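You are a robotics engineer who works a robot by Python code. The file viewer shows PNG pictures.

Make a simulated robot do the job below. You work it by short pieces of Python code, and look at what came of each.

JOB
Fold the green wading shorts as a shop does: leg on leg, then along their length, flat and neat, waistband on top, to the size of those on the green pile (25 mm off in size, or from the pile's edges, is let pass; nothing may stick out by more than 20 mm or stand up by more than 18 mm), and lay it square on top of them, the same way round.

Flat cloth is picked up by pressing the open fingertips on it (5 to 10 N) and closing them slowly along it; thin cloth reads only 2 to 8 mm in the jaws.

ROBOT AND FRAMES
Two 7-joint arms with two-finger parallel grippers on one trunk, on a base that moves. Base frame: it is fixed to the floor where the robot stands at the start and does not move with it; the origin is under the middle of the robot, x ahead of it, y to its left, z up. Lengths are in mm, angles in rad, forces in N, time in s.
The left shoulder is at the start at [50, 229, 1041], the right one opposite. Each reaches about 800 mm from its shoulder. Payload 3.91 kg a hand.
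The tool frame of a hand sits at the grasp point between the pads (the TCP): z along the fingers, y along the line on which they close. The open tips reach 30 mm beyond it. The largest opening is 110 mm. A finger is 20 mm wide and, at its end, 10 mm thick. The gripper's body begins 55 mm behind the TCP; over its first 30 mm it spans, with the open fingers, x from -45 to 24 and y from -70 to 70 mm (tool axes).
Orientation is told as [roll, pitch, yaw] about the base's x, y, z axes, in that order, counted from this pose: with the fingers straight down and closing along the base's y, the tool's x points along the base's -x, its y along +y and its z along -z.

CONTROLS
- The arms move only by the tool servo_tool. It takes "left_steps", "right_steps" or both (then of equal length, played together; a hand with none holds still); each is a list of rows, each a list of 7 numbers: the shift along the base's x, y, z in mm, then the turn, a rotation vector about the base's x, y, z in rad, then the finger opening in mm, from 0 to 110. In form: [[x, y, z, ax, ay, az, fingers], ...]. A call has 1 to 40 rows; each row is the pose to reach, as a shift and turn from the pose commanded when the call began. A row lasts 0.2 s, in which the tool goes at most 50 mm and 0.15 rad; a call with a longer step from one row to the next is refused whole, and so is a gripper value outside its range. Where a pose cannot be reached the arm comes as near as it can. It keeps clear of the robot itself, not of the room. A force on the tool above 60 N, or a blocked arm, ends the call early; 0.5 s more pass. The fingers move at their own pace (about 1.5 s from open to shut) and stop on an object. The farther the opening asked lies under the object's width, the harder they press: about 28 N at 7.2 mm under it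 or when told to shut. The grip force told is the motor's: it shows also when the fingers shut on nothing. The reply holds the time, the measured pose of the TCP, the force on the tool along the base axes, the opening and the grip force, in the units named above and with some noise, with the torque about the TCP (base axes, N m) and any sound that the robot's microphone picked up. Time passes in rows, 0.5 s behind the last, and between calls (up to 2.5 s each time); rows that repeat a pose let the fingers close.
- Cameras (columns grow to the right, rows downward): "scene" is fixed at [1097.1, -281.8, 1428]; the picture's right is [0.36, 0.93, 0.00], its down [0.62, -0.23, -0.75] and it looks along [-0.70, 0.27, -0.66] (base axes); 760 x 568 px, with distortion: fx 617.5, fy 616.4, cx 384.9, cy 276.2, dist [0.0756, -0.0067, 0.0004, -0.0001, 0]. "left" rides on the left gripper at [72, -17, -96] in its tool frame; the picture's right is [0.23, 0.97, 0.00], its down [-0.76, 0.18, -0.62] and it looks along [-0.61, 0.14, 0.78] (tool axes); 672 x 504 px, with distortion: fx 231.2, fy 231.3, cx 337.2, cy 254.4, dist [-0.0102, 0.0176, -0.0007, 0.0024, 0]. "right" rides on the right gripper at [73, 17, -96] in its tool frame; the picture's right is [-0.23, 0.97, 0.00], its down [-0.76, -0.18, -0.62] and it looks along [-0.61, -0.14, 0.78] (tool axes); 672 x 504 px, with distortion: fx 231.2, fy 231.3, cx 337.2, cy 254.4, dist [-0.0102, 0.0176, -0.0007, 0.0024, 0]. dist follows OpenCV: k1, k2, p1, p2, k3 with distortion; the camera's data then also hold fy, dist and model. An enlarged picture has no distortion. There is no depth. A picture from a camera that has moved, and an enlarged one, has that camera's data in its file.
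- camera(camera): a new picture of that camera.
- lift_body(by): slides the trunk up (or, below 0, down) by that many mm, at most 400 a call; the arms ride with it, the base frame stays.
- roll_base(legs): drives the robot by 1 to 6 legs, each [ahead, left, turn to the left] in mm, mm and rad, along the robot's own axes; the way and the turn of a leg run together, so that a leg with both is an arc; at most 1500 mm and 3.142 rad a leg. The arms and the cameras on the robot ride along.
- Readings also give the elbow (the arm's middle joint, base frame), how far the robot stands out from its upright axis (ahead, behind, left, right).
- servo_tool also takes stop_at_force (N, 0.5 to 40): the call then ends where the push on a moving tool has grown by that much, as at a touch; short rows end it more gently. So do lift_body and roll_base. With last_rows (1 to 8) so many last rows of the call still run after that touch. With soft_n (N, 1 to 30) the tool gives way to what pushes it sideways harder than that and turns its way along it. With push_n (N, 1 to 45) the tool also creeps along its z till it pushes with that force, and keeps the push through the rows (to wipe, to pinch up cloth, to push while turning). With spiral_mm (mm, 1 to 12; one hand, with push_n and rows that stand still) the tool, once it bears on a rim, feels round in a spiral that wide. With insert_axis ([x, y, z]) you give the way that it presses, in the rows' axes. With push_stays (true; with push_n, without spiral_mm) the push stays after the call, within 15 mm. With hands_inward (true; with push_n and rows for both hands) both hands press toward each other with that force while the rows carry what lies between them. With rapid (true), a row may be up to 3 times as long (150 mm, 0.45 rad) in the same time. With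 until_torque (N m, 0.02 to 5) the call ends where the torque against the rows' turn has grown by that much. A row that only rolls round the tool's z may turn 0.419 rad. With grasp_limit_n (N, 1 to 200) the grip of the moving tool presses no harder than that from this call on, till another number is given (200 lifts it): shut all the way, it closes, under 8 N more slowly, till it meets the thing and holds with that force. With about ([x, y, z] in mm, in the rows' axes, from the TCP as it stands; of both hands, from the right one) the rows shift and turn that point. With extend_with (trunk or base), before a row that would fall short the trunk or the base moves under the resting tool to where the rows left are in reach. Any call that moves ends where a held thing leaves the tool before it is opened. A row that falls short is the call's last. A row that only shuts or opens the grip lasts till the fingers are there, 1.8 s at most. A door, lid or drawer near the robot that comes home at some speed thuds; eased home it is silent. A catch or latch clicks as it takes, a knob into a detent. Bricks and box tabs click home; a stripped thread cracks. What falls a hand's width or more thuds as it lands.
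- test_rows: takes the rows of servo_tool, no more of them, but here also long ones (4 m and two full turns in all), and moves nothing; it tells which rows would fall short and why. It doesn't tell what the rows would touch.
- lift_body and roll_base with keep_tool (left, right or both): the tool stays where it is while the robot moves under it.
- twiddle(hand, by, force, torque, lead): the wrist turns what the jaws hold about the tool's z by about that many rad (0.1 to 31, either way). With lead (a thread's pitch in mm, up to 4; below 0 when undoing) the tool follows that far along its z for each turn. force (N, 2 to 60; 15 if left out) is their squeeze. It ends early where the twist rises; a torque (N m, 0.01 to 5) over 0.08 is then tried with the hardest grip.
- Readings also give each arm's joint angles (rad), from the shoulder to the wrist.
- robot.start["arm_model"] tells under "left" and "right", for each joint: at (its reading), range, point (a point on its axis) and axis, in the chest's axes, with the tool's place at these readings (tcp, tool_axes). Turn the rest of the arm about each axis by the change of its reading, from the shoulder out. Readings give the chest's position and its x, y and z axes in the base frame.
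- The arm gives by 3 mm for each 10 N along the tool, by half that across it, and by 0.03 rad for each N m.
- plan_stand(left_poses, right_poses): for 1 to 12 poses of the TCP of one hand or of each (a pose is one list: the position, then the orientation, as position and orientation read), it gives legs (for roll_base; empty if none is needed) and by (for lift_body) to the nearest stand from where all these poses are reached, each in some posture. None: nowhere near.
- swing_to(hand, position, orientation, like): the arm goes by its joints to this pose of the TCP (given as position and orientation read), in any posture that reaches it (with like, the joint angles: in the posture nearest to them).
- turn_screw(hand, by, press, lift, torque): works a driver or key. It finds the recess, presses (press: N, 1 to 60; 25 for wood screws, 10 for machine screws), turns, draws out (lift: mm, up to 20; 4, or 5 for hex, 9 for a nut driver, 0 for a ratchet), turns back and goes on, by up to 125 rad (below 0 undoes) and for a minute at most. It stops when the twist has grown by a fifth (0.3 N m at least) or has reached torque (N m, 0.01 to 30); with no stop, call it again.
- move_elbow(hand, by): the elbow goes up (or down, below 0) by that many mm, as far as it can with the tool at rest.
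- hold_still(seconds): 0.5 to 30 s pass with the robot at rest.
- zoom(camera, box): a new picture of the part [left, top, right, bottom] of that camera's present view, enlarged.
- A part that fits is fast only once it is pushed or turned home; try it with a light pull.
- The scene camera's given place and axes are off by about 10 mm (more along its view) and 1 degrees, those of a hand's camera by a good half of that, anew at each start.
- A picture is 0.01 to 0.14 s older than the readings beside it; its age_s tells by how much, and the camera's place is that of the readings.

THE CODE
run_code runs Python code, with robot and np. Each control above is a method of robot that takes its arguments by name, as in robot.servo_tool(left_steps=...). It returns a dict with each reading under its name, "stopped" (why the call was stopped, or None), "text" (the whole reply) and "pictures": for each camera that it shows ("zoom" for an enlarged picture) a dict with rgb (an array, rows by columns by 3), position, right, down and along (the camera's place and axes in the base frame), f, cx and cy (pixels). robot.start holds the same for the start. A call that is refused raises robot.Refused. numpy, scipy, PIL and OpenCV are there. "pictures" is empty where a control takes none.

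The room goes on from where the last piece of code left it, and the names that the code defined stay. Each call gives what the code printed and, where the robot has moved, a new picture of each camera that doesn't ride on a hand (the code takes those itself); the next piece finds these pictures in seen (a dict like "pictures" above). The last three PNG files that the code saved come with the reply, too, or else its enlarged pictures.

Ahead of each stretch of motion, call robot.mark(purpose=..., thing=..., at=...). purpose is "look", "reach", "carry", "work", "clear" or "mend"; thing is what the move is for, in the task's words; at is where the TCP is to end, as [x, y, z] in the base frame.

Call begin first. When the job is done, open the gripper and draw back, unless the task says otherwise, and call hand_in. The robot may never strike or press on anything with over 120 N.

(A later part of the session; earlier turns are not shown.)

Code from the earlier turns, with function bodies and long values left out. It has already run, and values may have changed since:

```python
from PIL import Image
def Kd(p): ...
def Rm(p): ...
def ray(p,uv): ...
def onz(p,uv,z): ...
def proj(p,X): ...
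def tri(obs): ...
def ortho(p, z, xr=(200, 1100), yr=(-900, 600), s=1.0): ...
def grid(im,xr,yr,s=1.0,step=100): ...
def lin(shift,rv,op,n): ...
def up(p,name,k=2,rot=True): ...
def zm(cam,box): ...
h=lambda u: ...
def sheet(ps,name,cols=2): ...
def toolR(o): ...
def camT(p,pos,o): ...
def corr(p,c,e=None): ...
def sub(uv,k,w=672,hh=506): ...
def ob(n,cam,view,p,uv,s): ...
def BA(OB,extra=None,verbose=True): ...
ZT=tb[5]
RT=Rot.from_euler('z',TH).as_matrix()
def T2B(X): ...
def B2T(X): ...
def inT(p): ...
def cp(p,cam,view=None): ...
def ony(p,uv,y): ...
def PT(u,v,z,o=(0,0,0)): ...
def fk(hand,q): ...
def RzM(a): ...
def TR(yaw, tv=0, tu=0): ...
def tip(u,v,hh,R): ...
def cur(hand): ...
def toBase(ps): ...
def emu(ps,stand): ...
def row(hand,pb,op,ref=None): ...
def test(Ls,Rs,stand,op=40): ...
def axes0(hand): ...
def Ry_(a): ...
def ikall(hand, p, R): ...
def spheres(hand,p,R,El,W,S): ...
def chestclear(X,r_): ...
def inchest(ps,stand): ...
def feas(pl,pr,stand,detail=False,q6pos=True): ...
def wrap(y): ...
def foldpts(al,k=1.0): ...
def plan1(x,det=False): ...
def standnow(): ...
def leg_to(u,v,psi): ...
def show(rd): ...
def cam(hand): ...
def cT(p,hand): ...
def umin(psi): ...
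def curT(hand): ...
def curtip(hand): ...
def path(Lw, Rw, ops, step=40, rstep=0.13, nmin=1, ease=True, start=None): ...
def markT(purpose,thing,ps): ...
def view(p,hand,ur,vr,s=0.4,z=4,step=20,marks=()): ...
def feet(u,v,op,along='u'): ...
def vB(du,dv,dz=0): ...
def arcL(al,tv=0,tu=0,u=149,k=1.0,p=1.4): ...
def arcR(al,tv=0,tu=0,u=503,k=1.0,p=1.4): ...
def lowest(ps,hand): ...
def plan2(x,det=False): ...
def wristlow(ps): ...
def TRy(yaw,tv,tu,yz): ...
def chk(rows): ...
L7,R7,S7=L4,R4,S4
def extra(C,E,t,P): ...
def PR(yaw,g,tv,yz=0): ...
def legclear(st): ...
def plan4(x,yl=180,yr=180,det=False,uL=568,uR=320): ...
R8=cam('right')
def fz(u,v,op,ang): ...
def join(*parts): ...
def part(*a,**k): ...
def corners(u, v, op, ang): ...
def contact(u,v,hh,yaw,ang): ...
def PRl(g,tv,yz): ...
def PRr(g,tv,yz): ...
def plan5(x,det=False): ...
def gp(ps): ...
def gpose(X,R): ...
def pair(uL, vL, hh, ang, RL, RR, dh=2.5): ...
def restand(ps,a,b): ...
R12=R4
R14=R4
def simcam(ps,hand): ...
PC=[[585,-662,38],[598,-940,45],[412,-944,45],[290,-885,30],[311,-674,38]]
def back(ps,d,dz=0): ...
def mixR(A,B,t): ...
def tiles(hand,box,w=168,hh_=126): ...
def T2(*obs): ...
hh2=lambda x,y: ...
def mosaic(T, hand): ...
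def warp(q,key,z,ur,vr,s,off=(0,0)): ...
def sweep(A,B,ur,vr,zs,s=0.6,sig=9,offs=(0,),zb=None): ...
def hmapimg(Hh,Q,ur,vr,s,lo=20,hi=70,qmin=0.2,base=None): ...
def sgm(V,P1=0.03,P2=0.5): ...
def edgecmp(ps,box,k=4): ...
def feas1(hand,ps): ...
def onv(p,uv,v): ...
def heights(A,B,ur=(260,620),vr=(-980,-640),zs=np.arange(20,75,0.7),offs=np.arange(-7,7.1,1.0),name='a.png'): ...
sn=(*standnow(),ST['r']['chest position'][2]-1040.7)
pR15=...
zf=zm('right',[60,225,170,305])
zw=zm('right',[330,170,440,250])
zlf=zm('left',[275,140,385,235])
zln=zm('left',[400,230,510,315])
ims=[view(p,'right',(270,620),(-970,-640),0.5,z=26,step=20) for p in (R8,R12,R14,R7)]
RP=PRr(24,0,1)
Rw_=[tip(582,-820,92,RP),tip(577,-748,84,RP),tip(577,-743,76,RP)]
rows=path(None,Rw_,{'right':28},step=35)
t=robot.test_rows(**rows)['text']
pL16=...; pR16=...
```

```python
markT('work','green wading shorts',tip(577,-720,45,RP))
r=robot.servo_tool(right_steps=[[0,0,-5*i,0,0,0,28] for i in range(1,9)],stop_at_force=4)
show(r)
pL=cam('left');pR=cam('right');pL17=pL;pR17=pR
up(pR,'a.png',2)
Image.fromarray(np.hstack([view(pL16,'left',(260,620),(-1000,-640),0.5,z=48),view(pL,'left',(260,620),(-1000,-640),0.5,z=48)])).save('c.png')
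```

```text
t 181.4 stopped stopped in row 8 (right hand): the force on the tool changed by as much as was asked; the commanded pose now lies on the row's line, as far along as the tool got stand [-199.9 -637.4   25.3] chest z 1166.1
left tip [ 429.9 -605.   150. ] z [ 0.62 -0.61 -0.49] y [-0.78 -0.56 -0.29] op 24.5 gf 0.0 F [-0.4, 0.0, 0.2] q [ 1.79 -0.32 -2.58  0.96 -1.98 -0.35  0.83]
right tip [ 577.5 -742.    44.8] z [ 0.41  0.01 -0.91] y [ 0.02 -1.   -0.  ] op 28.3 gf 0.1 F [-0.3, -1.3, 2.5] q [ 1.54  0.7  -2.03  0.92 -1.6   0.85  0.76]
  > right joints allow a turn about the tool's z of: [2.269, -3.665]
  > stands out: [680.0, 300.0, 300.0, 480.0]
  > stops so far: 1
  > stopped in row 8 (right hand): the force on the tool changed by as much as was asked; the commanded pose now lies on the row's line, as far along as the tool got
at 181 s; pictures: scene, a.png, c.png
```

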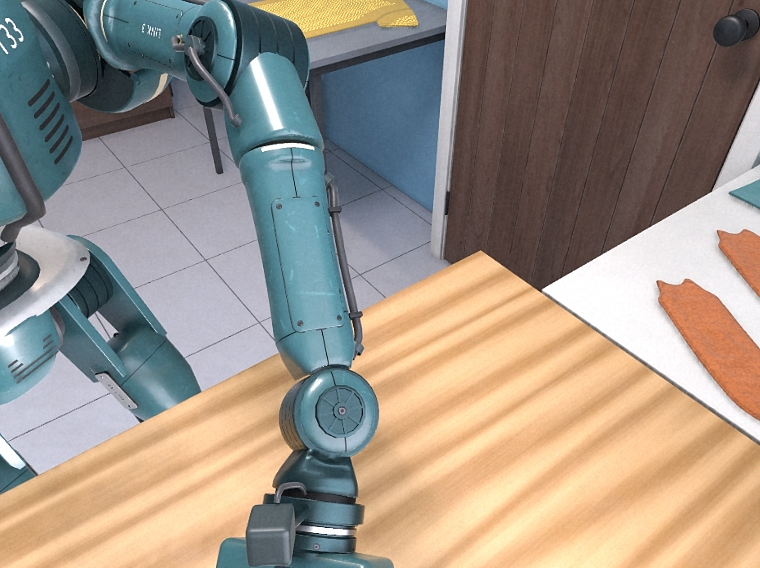

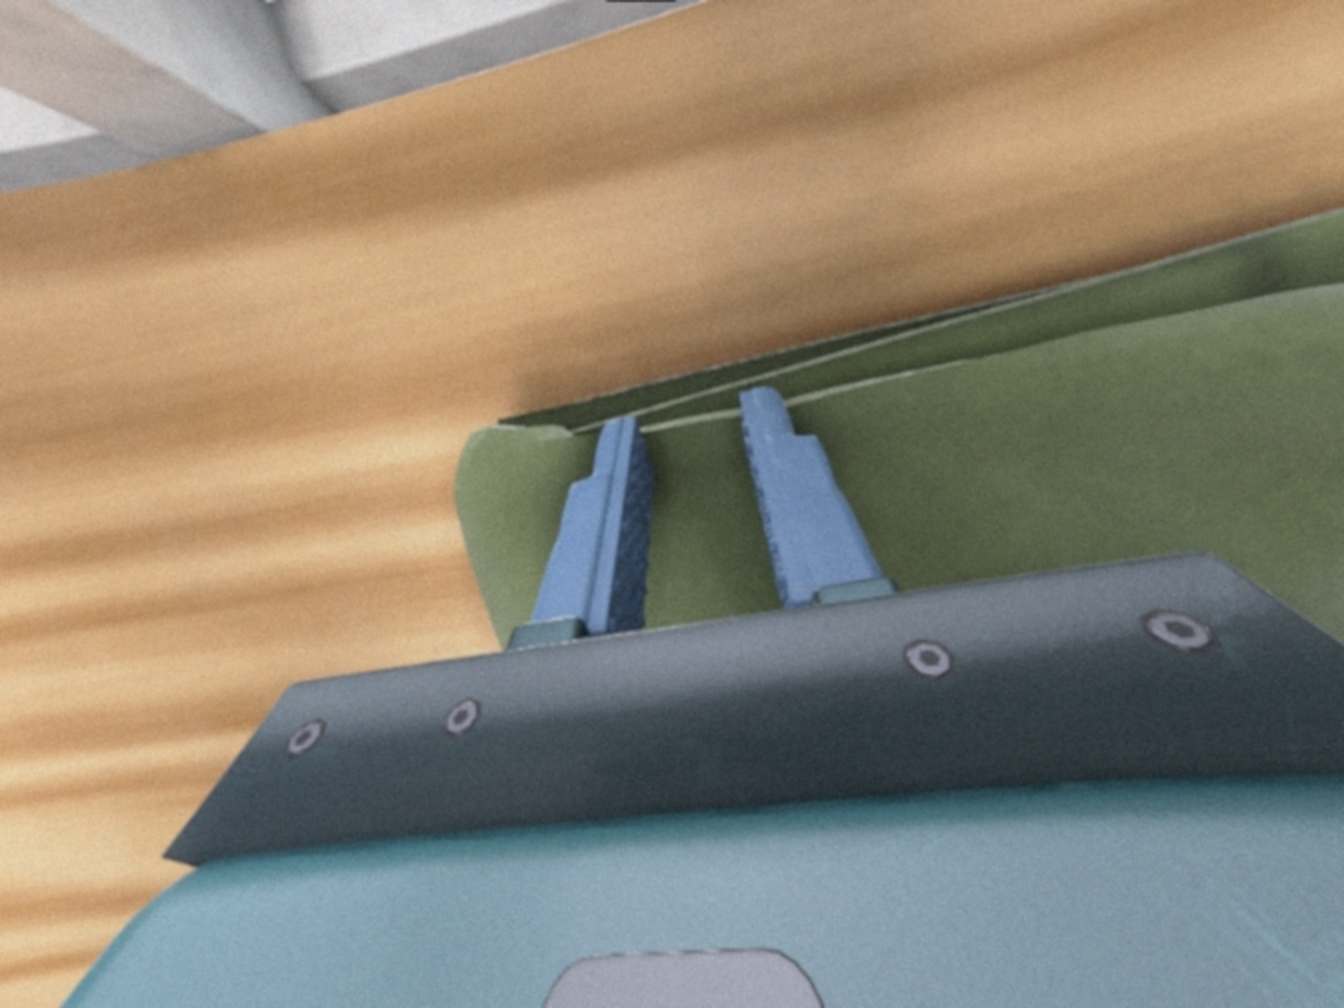

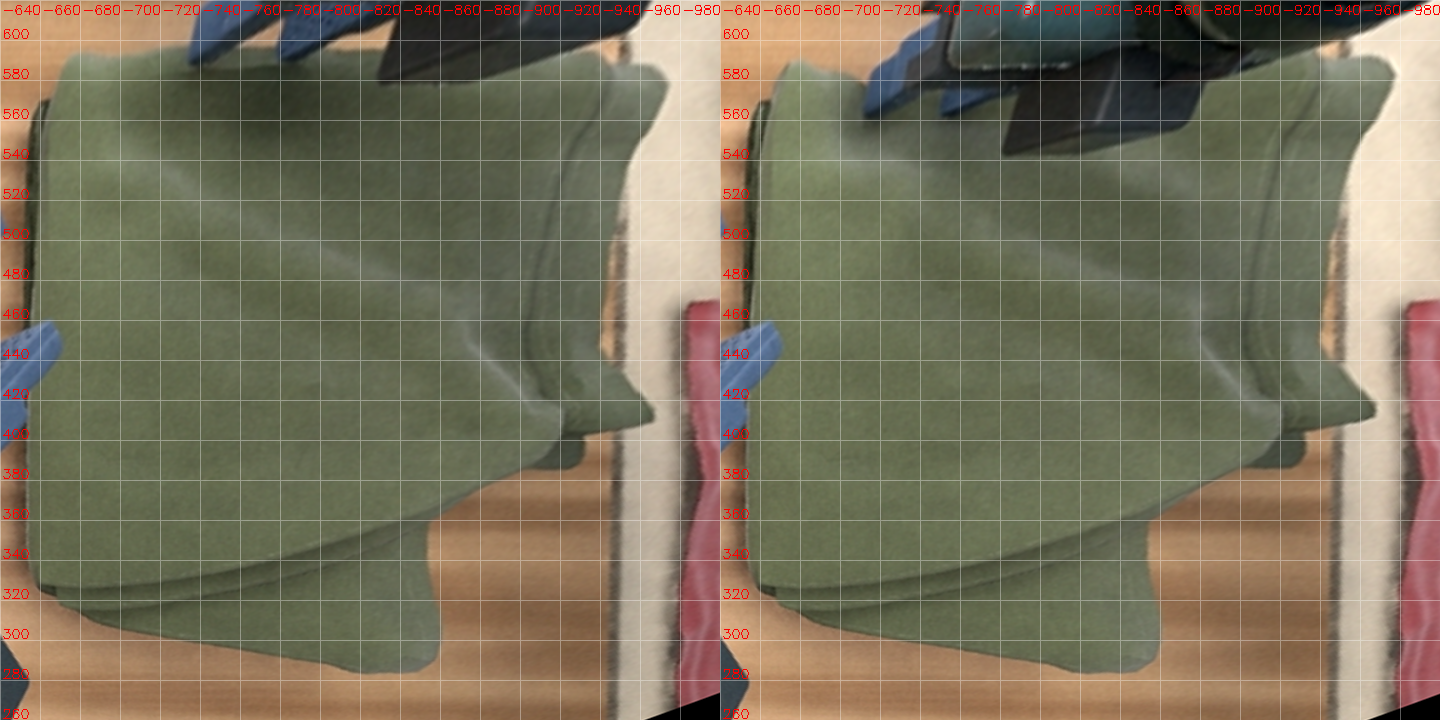

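```python
rows=[[*vB(0,0,-1),0,0,0,28]]+[[*vB(0,d,-1),0,0,0,28] for d in (2,5,8.5,12,15.5,18)]
show(robot.servo_tool(right_steps=rows))
pL=cam('left');pR=cam('right');pL18=pL;pR18=pR;zl18=zm('left',[275,140,385,235]);zf18=zm('right',[170,190,330,310])
sheet([zf18,zl18],'a.png')
Image.fromarray(np.vstack([view(p,'right',(520,620),(-900,-620),0.27,z=45,step=10) for p in (pR17,pR18)])).save('b.png')
Image.fromarray(np.hstack([view(pL17,'left',(260,620),(-1000,-640),0.5,z=48),view(pL,'left',(260,620),(-1000,-640),0.5,z=48)])).save('c.png')
```

```text
t 183.1 stopped None stand [-199.9 -637.4   25.3] chest z 1166.1
left tip [ 429.9 -605.2  150.2] z [ 0.62 -0.61 -0.5 ] y [-0.78 -0.56 -0.29] op 24.5 gf 0.0 F [-0.4, 0.1, 0.0] q [ 1.79 -0.33 -2.58  0.96 -1.98 -0.35  0.83]
right tip [ 576.5 -724.5   43.4] z [ 0.41  0.01 -0.91] y [ 0.02 -1.    0.  ] op 28.3 gf 0.0 F [0.0, -2.9, 2.2] q [ 1.53  0.66 -2.03  0.9  -1.6   0.86  0.78]
  > right joints allow a turn about the tool's z of: [2.094, -3.665]
  > stands out: [690.0, 300.0, 300.0, 470.0]
  > stops so far: 1
at 183 s; pictures: scene, a.png, b.png, c.png
```

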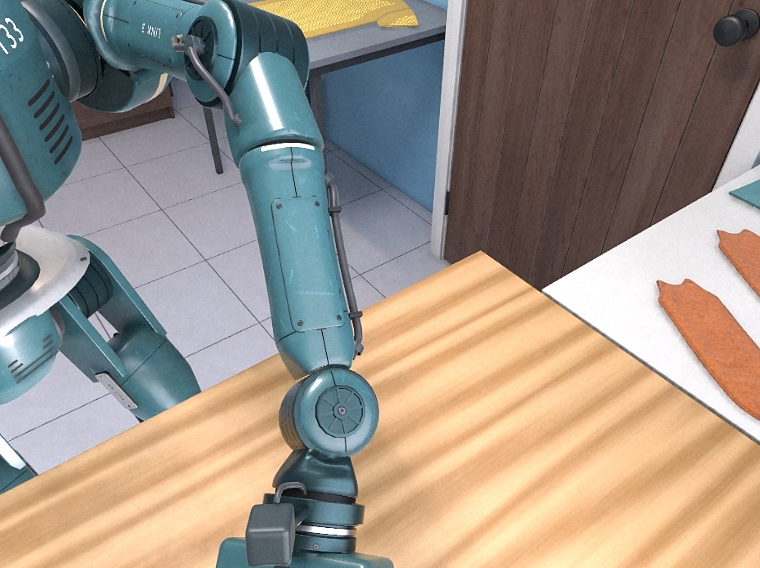

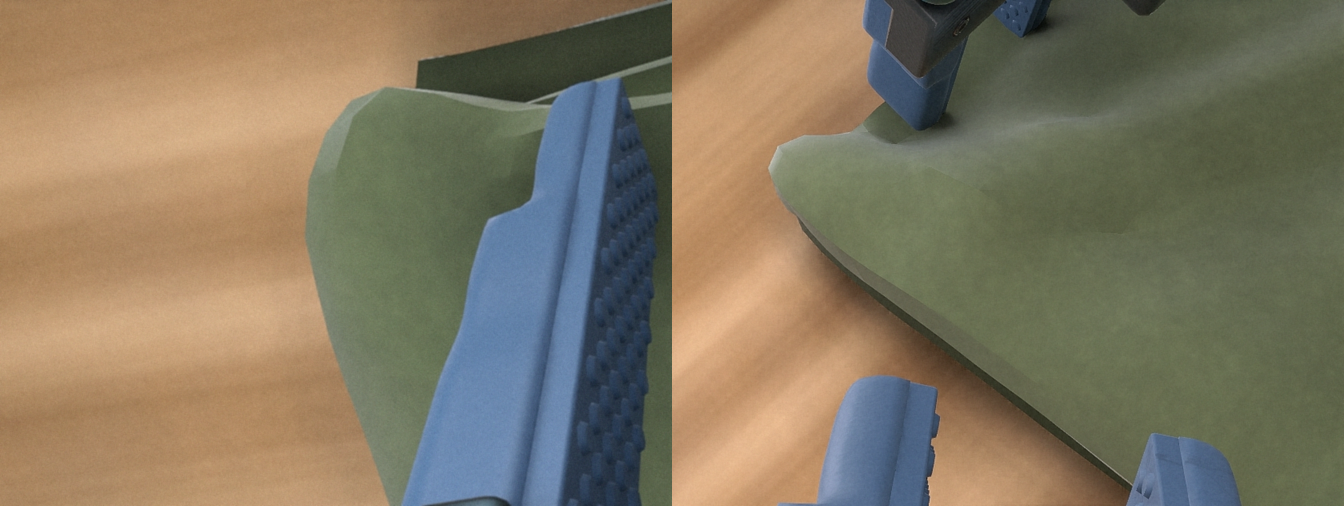

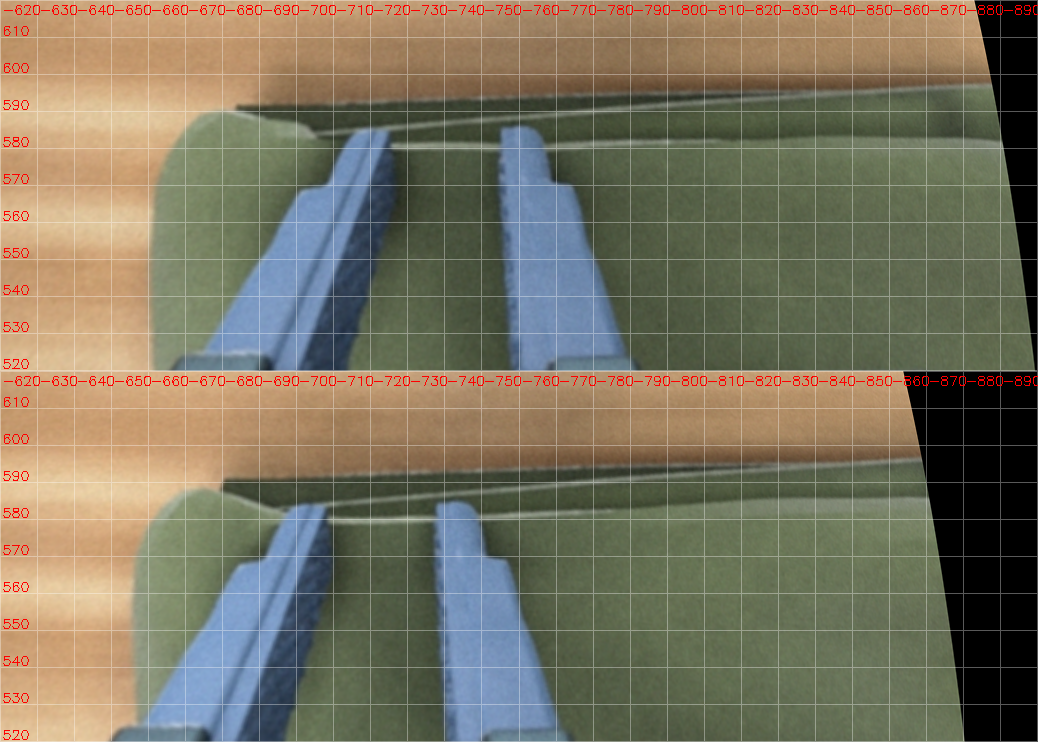

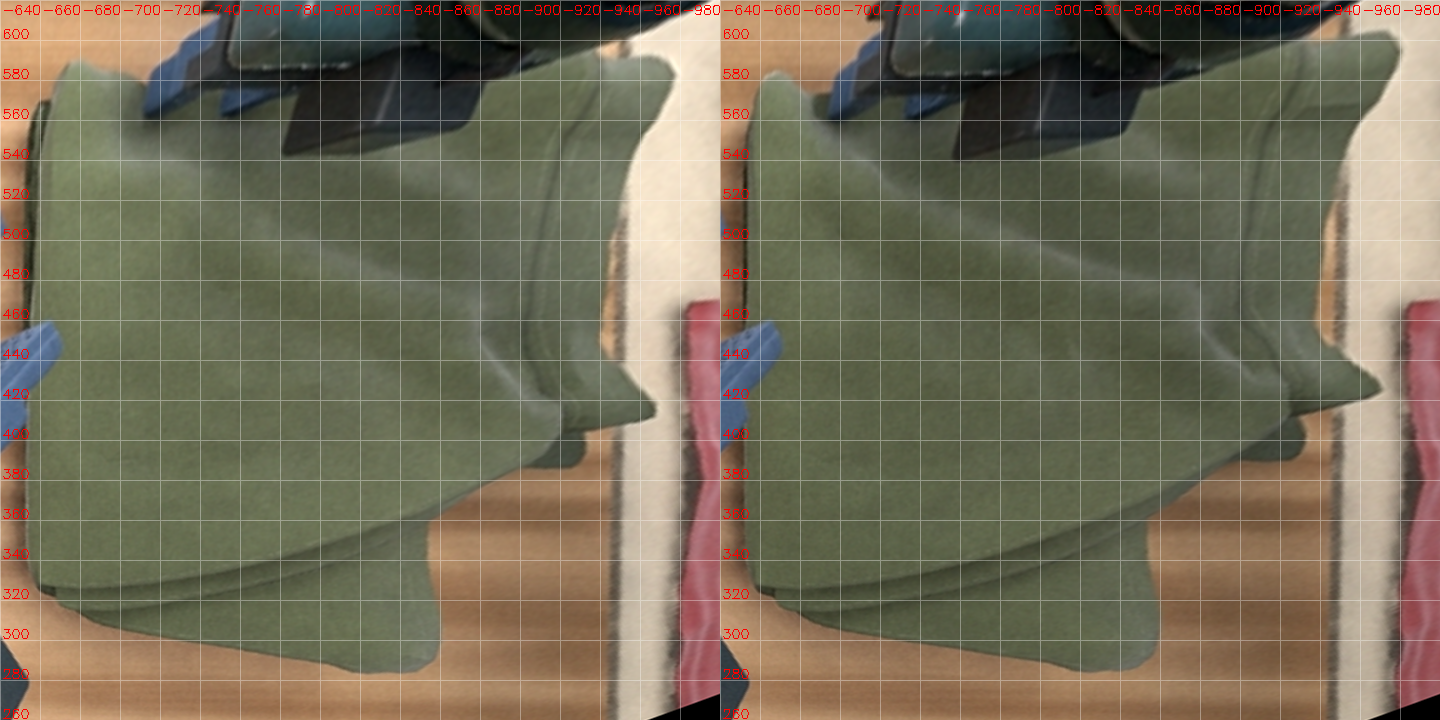

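```python
rows=[[*vB(0,d,z),0,0,0,28] for d,z in ((2,1),(4,2.5),(5.5,4.5),(6.5,7),(7,11),(7,24))]+[[*vB(1,-8,42),0,0,0,28],[*vB(2,-40,48),0,0,0,28],[*vB(3,-72,44),0,0,0,28],[*vB(3,-84,40),0,0,0,28]]
markT('work','green wading shorts',tip(579.5,-808,83,RP))
show(robot.servo_tool(right_steps=rows))
pL=cam('left');pR=cam('right');pL19=pL;pR19=pR
up(pL,'a.png',2)
Image.fromarray(np.vstack([view(p,'right',(520,620),(-980,-620),0.27,z=45,step=10) for p in (pR16,pR19,pR15)])).save('b.png')
Image.fromarray(np.hstack([view(pL16,'left',(260,620),(-1000,-640),0.5,z=48),view(pL,'left',(260,620),(-1000,-640),0.5,z=48)])).save('c.png')
print(cT(pR,'right')['position']-[0,0,ZT])
```

```text
t 185.6 stopped None stand [-199.9 -637.4   25.3] chest z 1166.1
left tip [ 430.1 -605.   150. ] z [ 0.62 -0.61 -0.5 ] y [-0.78 -0.56 -0.29] op 24.5 gf 0.1 F [-0.3, 0.1, 0.2] q [ 1.79 -0.32 -2.58  0.96 -1.98 -0.35  0.83]
right tip [ 579.1 -808.3   83. ] z [ 0.41  0.01 -0.91] y [ 0.02 -1.   -0.  ] op 28.6 gf 0.0 F [-0.3, -1.0, 0.4] q [ 1.61  0.88 -2.    1.02 -1.59  0.9   0.64]
  > right joints allow a turn about the tool's z of: [2.269, -3.665]
  > stands out: [660.0, 300.0, 300.0, 530.0]
  > stops so far: 1
[ 591.3611 -817.6595  217.4989]
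at 186 s; pictures: scene, a.png, b.png, c.png
```

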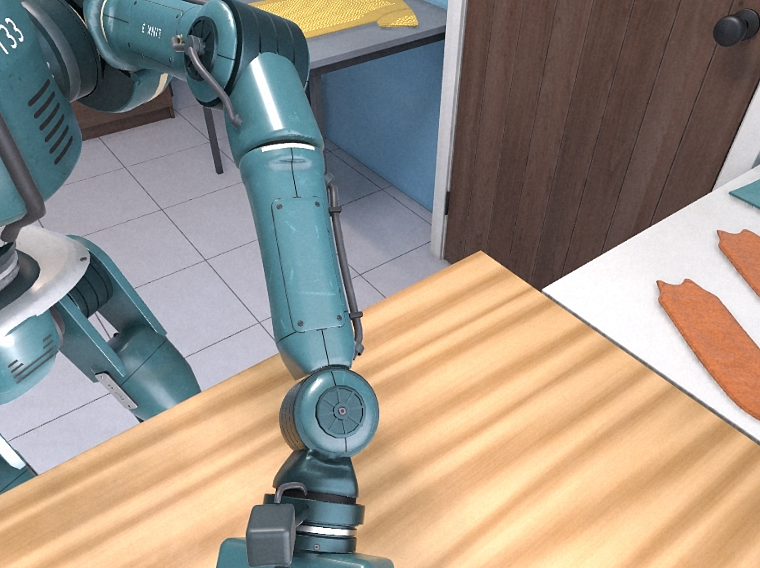

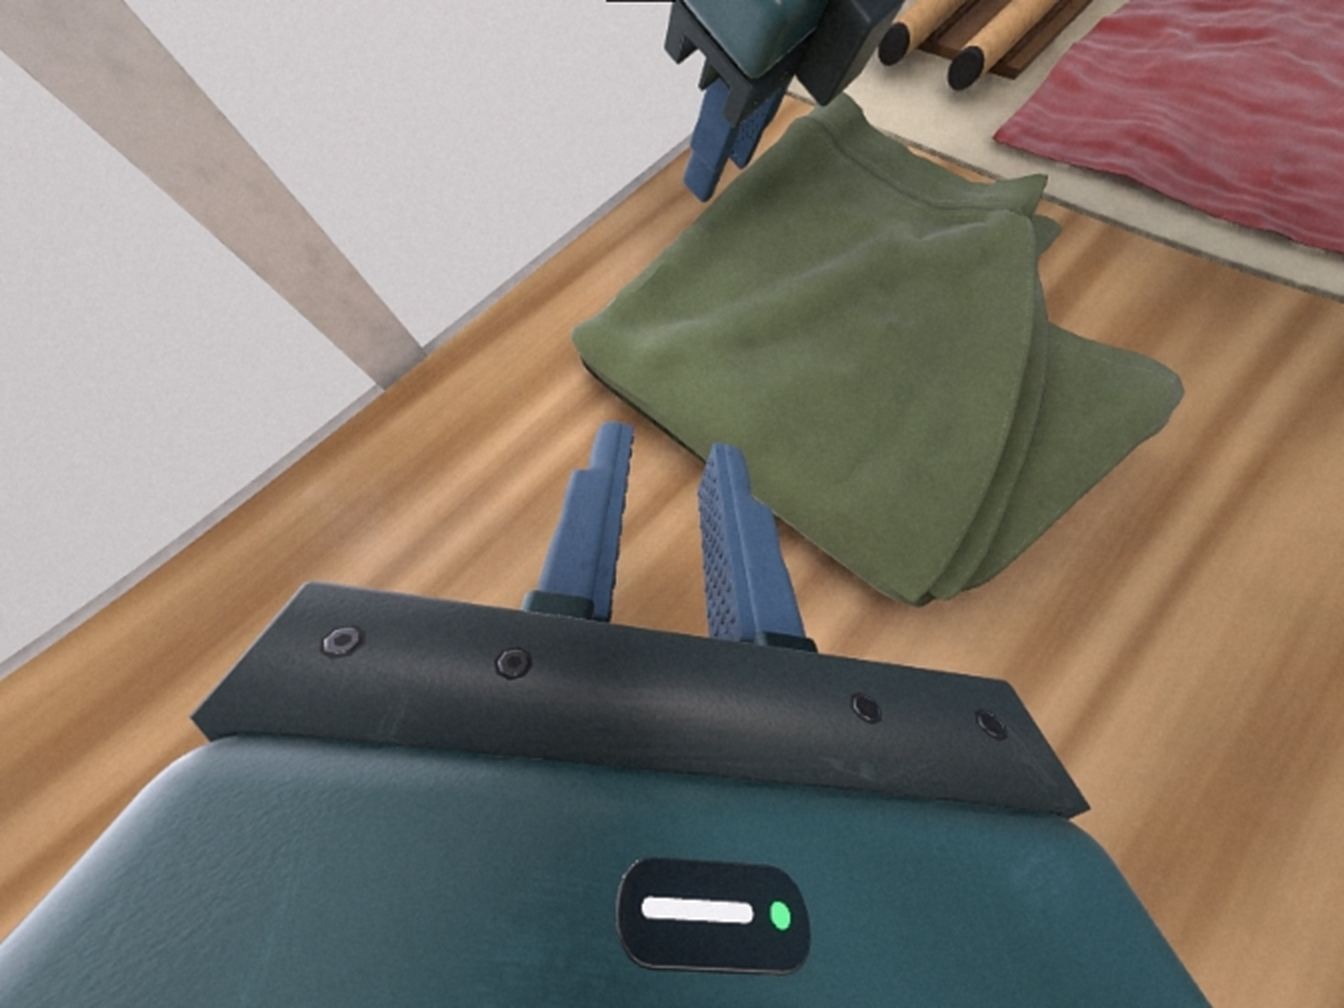

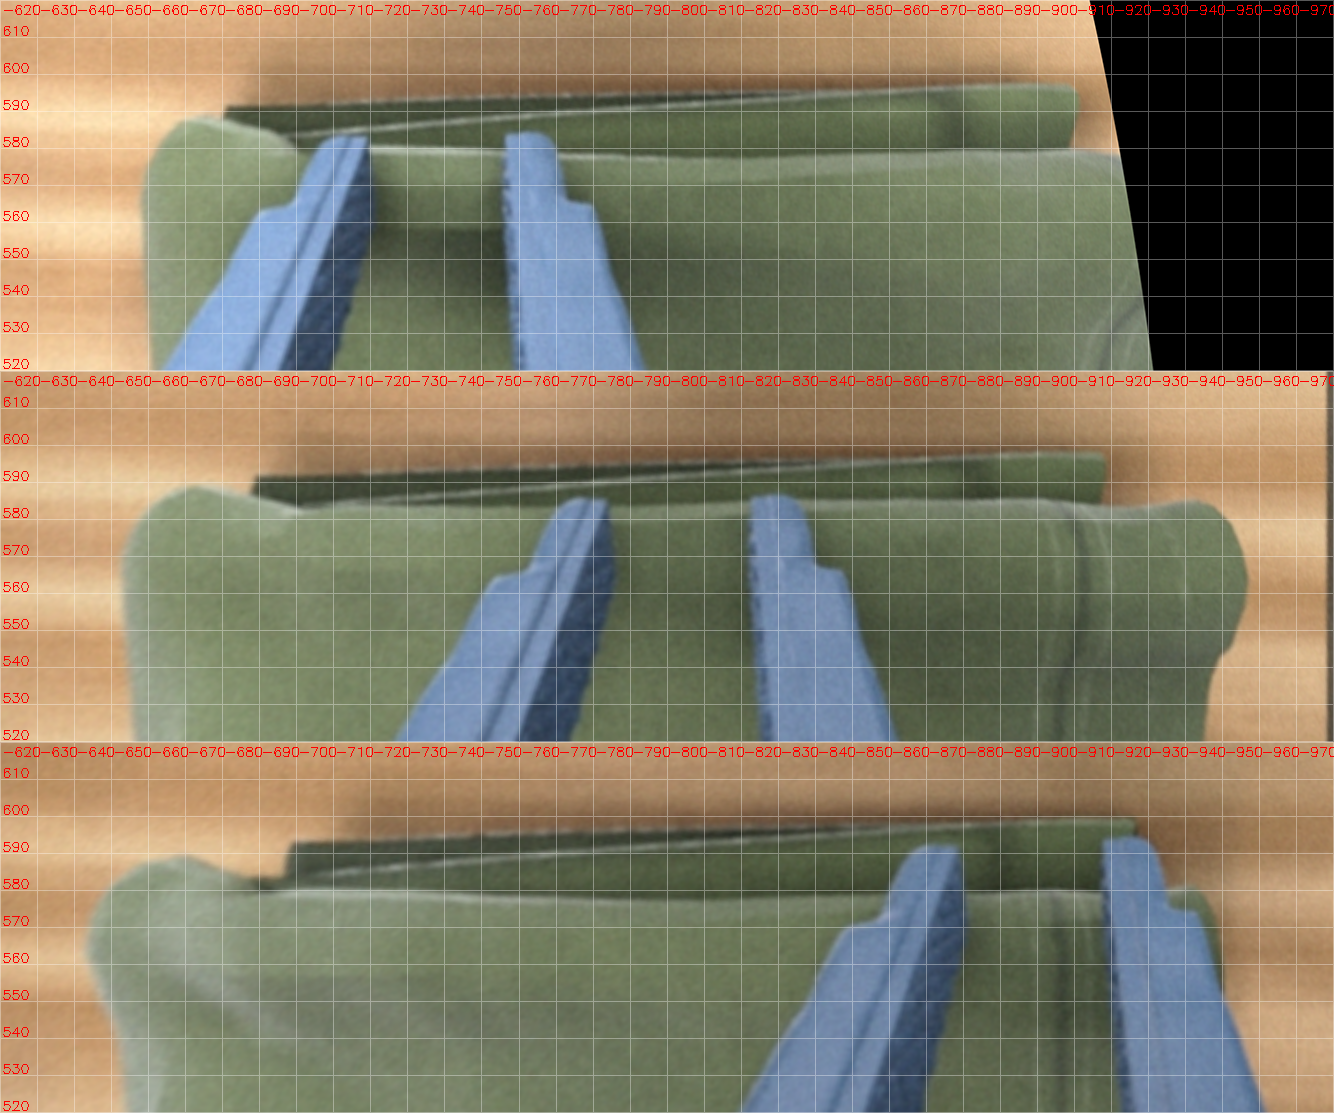

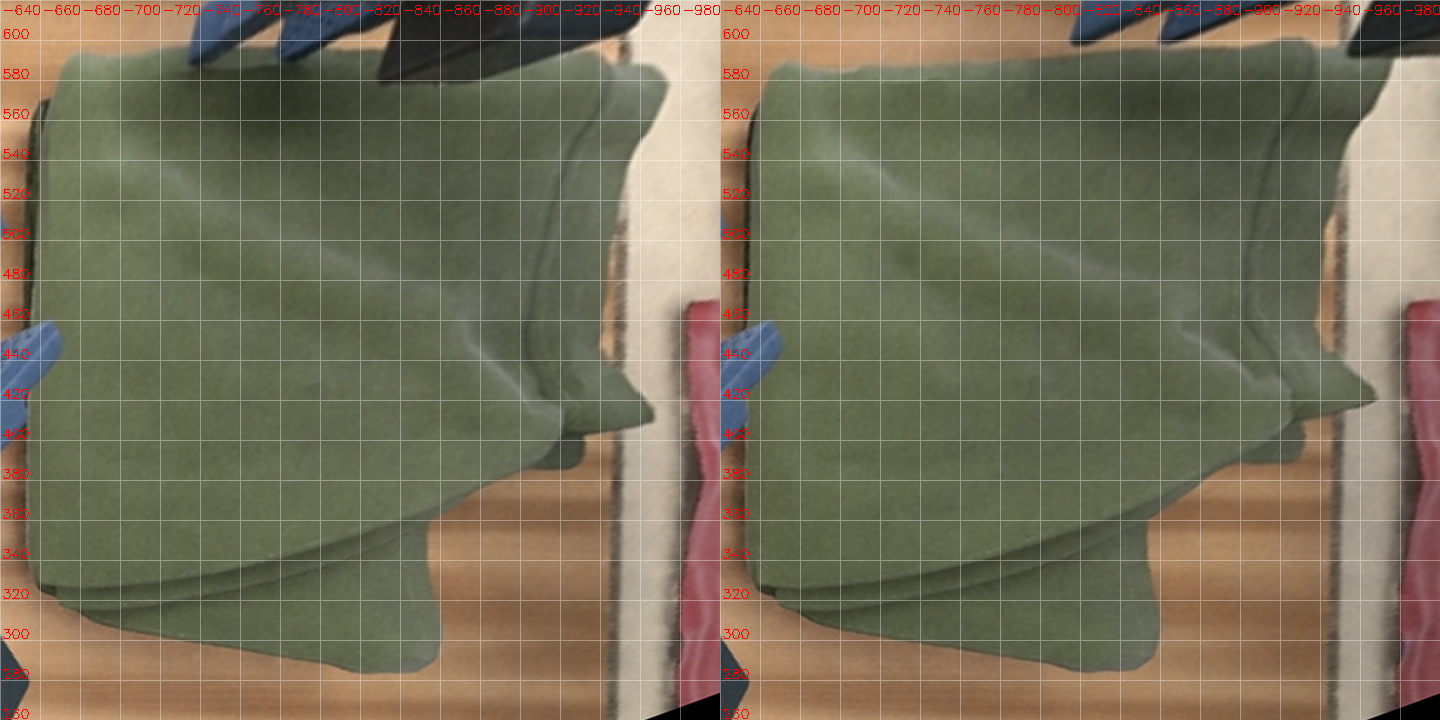

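```python
def prows(hand,poses,ops,start=None):
    s=start or curT(hand)
    return [[float(x) for x in row(hand,toBase(p),o,toBase(s))] for p,o in zip(poses,ops)]
def pat(u,v,R,hp,hold=2,top=80):
    return [tip(u,v,hh_,R) for hh_ in (top-14,top-28,hp+4,hp)+(hp,)*hold]+[tip(u,v,hp+14,R)]
P1=[tip(582,-803,78,RP)]+pat(583,-802,RP,39)
P2=[tip(583,-815,78,RP),tip(584,-850,88,RP),tip(585,-886,86,RP)]+pat(585,-897,RP,38)
rows=prows('right',P1+P2[:-1],[38]+[40]*(len(P1)+len(P2)-2))
t=robot.test_rows(right_steps=rows)['text'];print(t)
if t.startswith('every'):
    markT('work','green wading shorts',tip(585,-897,40,RP))
    show(robot.servo_tool(right_steps=rows))
    pL=cam('left');pR=cam('right');pL20=pL;pR20=pR
    up(pL,'a.png',2);up(pR,'b.png',2)
```

```text
every row is in reach
t 189.0 stopped None stand [-199.9 -637.4   25.3] chest z 1165.8
left tip [ 429.9 -604.9  150.3] z [ 0.62 -0.61 -0.49] y [-0.78 -0.56 -0.29] op 24.5 gf 0.1 F [-0.3, 0.2, 0.1] q [ 1.8  -0.32 -2.58  0.96 -1.98 -0.35  0.83]
right tip [ 585.6 -896.2   39.7] z [ 0.41  0.   -0.91] y [ 0.01 -1.    0.  ] op 40.3 gf 0.1 F [-0.5, -1.0, 2.9] q [ 1.48  0.95 -1.97  0.86 -1.45  0.79  0.38]
  > right joints allow a turn about the tool's z of: [2.618, -3.316]
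  > stands out: [620.0, 300.0, 300.0, 610.0]
  > stops so far: 1
at 189 s; pictures: scene, a.png, b.png
```

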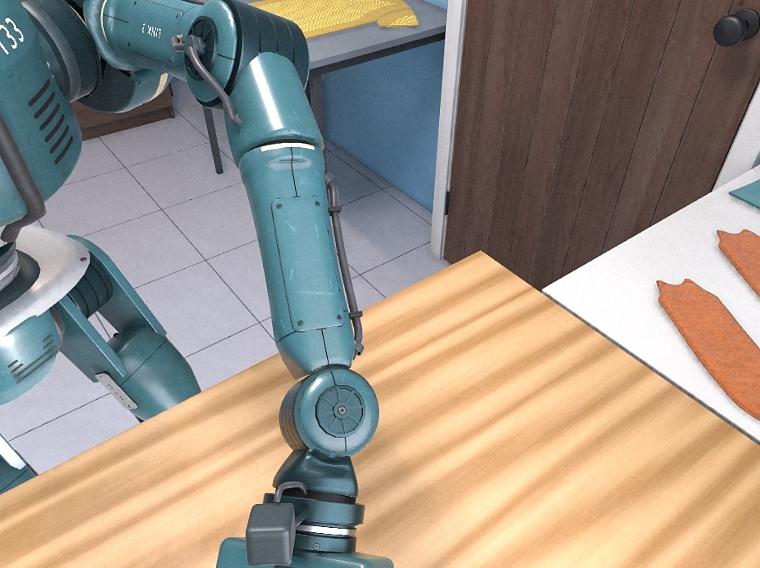

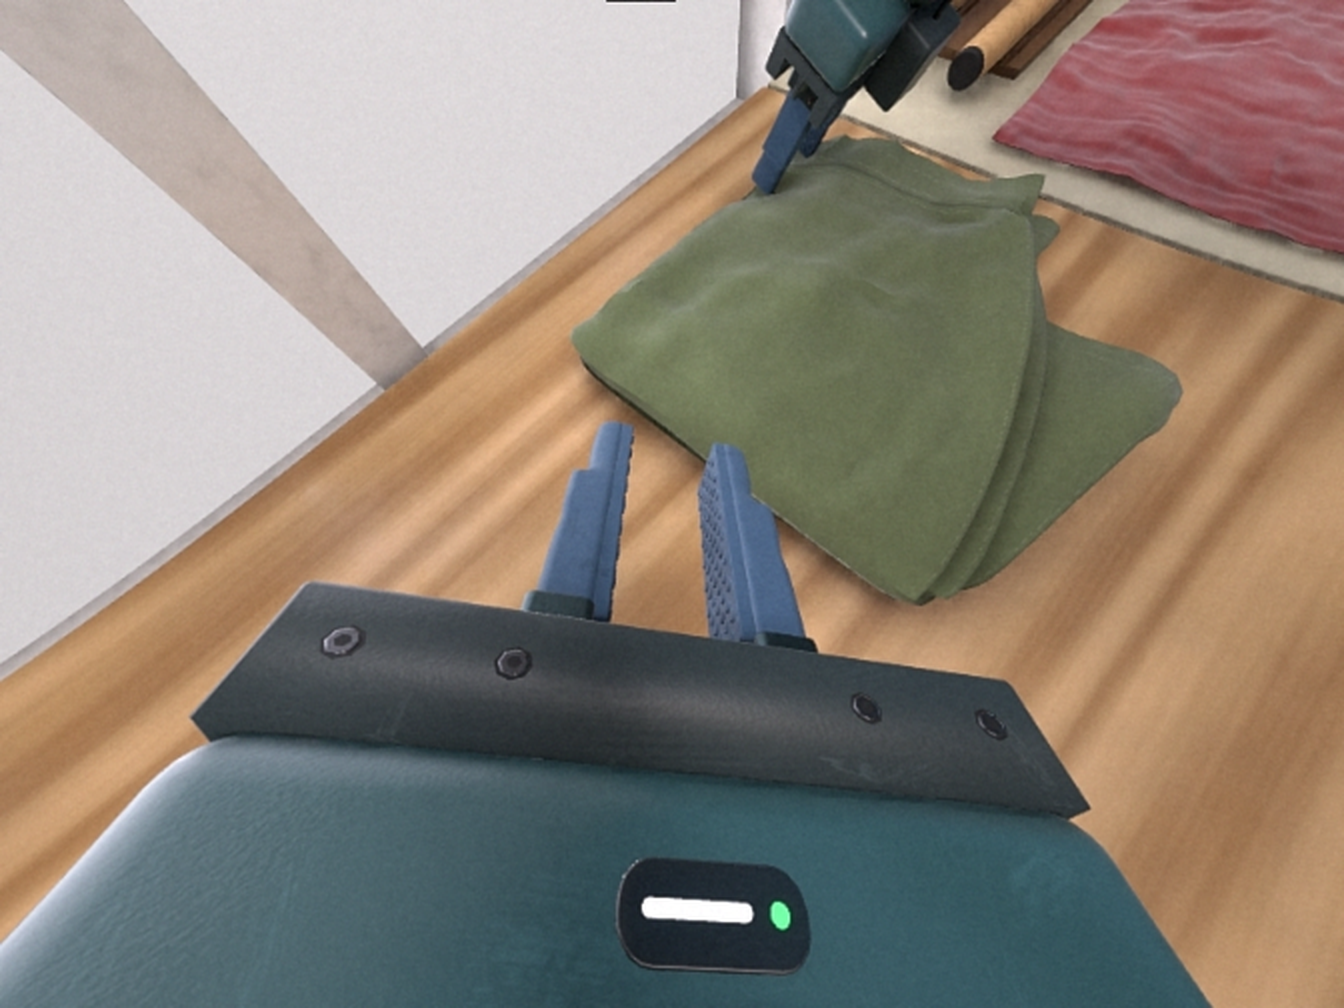

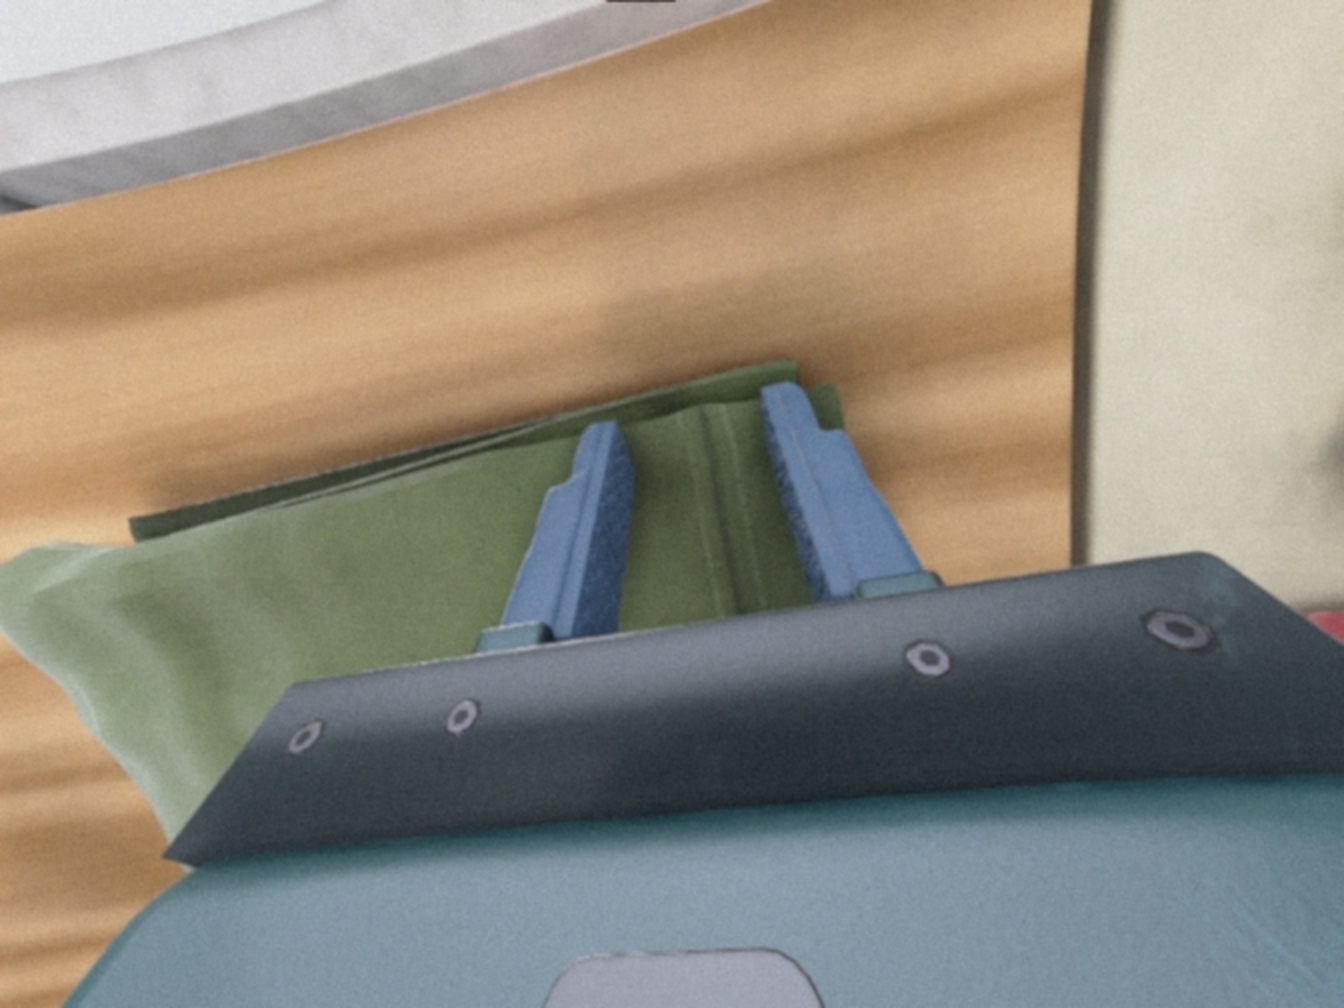

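```python
s0=curT('right');s0=(s0[0]+[0,0,-1.6],s0[1])
RV=tip(385,-800,215,PRr(25,0,-8))
pre=[tip(585.5,-896.5,z,RP) for z in (34.5,33,33,42,62)]
p2=part(None,[tip(560,-885,105,RP),tip(450,-830,185,mixR(RP,RV[1],0.7)),RV],{'right':40},step=42,start={'right':pre[-1]})
poses=pre+p2[0]['right'];rows=prows('right',poses,[40]*len(poses),s0)
print([round(feas(curT('left'),p,sn,q6pos=False)) for p in poses[5:]]);o,f=simcam(RV,'right');print(o.round(),f(PC).round())
t=robot.test_rows(right_steps=rows)['text'];print(t)
if t.startswith('every'):
    markT('work','green wading shorts',RV)
    show(robot.servo_tool(right_steps=rows))
    pL=cam('left');pR=cam('right');pL21=pL;pR21=pR
    up(pL,'a.png',2);up(pR,'b.png',2)
    print(cT(pR,'right')['position']-[0,0,ZT])
    Image.fromarray(view(pR,'right',(260,620),(-1030,-630),0.33,z=44,step=20)).save('c.png')
```

```text
[45, 45, 45, 45, 45, 45, 45, 45]
[ 395. -819.  360.] [[198.  97.]
 [408. -32.]
 [454. 146.]
 [428. 251.]
 [288. 283.]]
every row is in reach
t 192.2 stopped None stand [-199.9 -637.4   25.3] chest z 1166.1
left tip [ 430.2 -605.1  149.9] z [ 0.62 -0.61 -0.5 ] y [-0.78 -0.56 -0.29] op 24.5 gf 0.1 F [-0.3, 0.2, 0.1] q [ 1.79 -0.32 -2.58  0.96 -1.98 -0.35  0.83]
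right tip [ 384.2 -800.7  215.3] z [ 0.42 -0.05 -0.91] y [-0.13 -0.99 -0.  ] op 40.6 gf 0.0 F [-0.4, -1.2, 0.3] q [ 2.04  1.32 -1.95  2.05 -1.86  1.46  1.31]
  > right joints allow a turn about the tool's z of: [1.571, -4.363]
  > stands out: [610.0, 300.0, 300.0, 590.0]
  > stops so far: 1
[ 391.9908 -811.6664  349.8587]
at 192 s; pictures: scene, a.png, b.png, c.png
```

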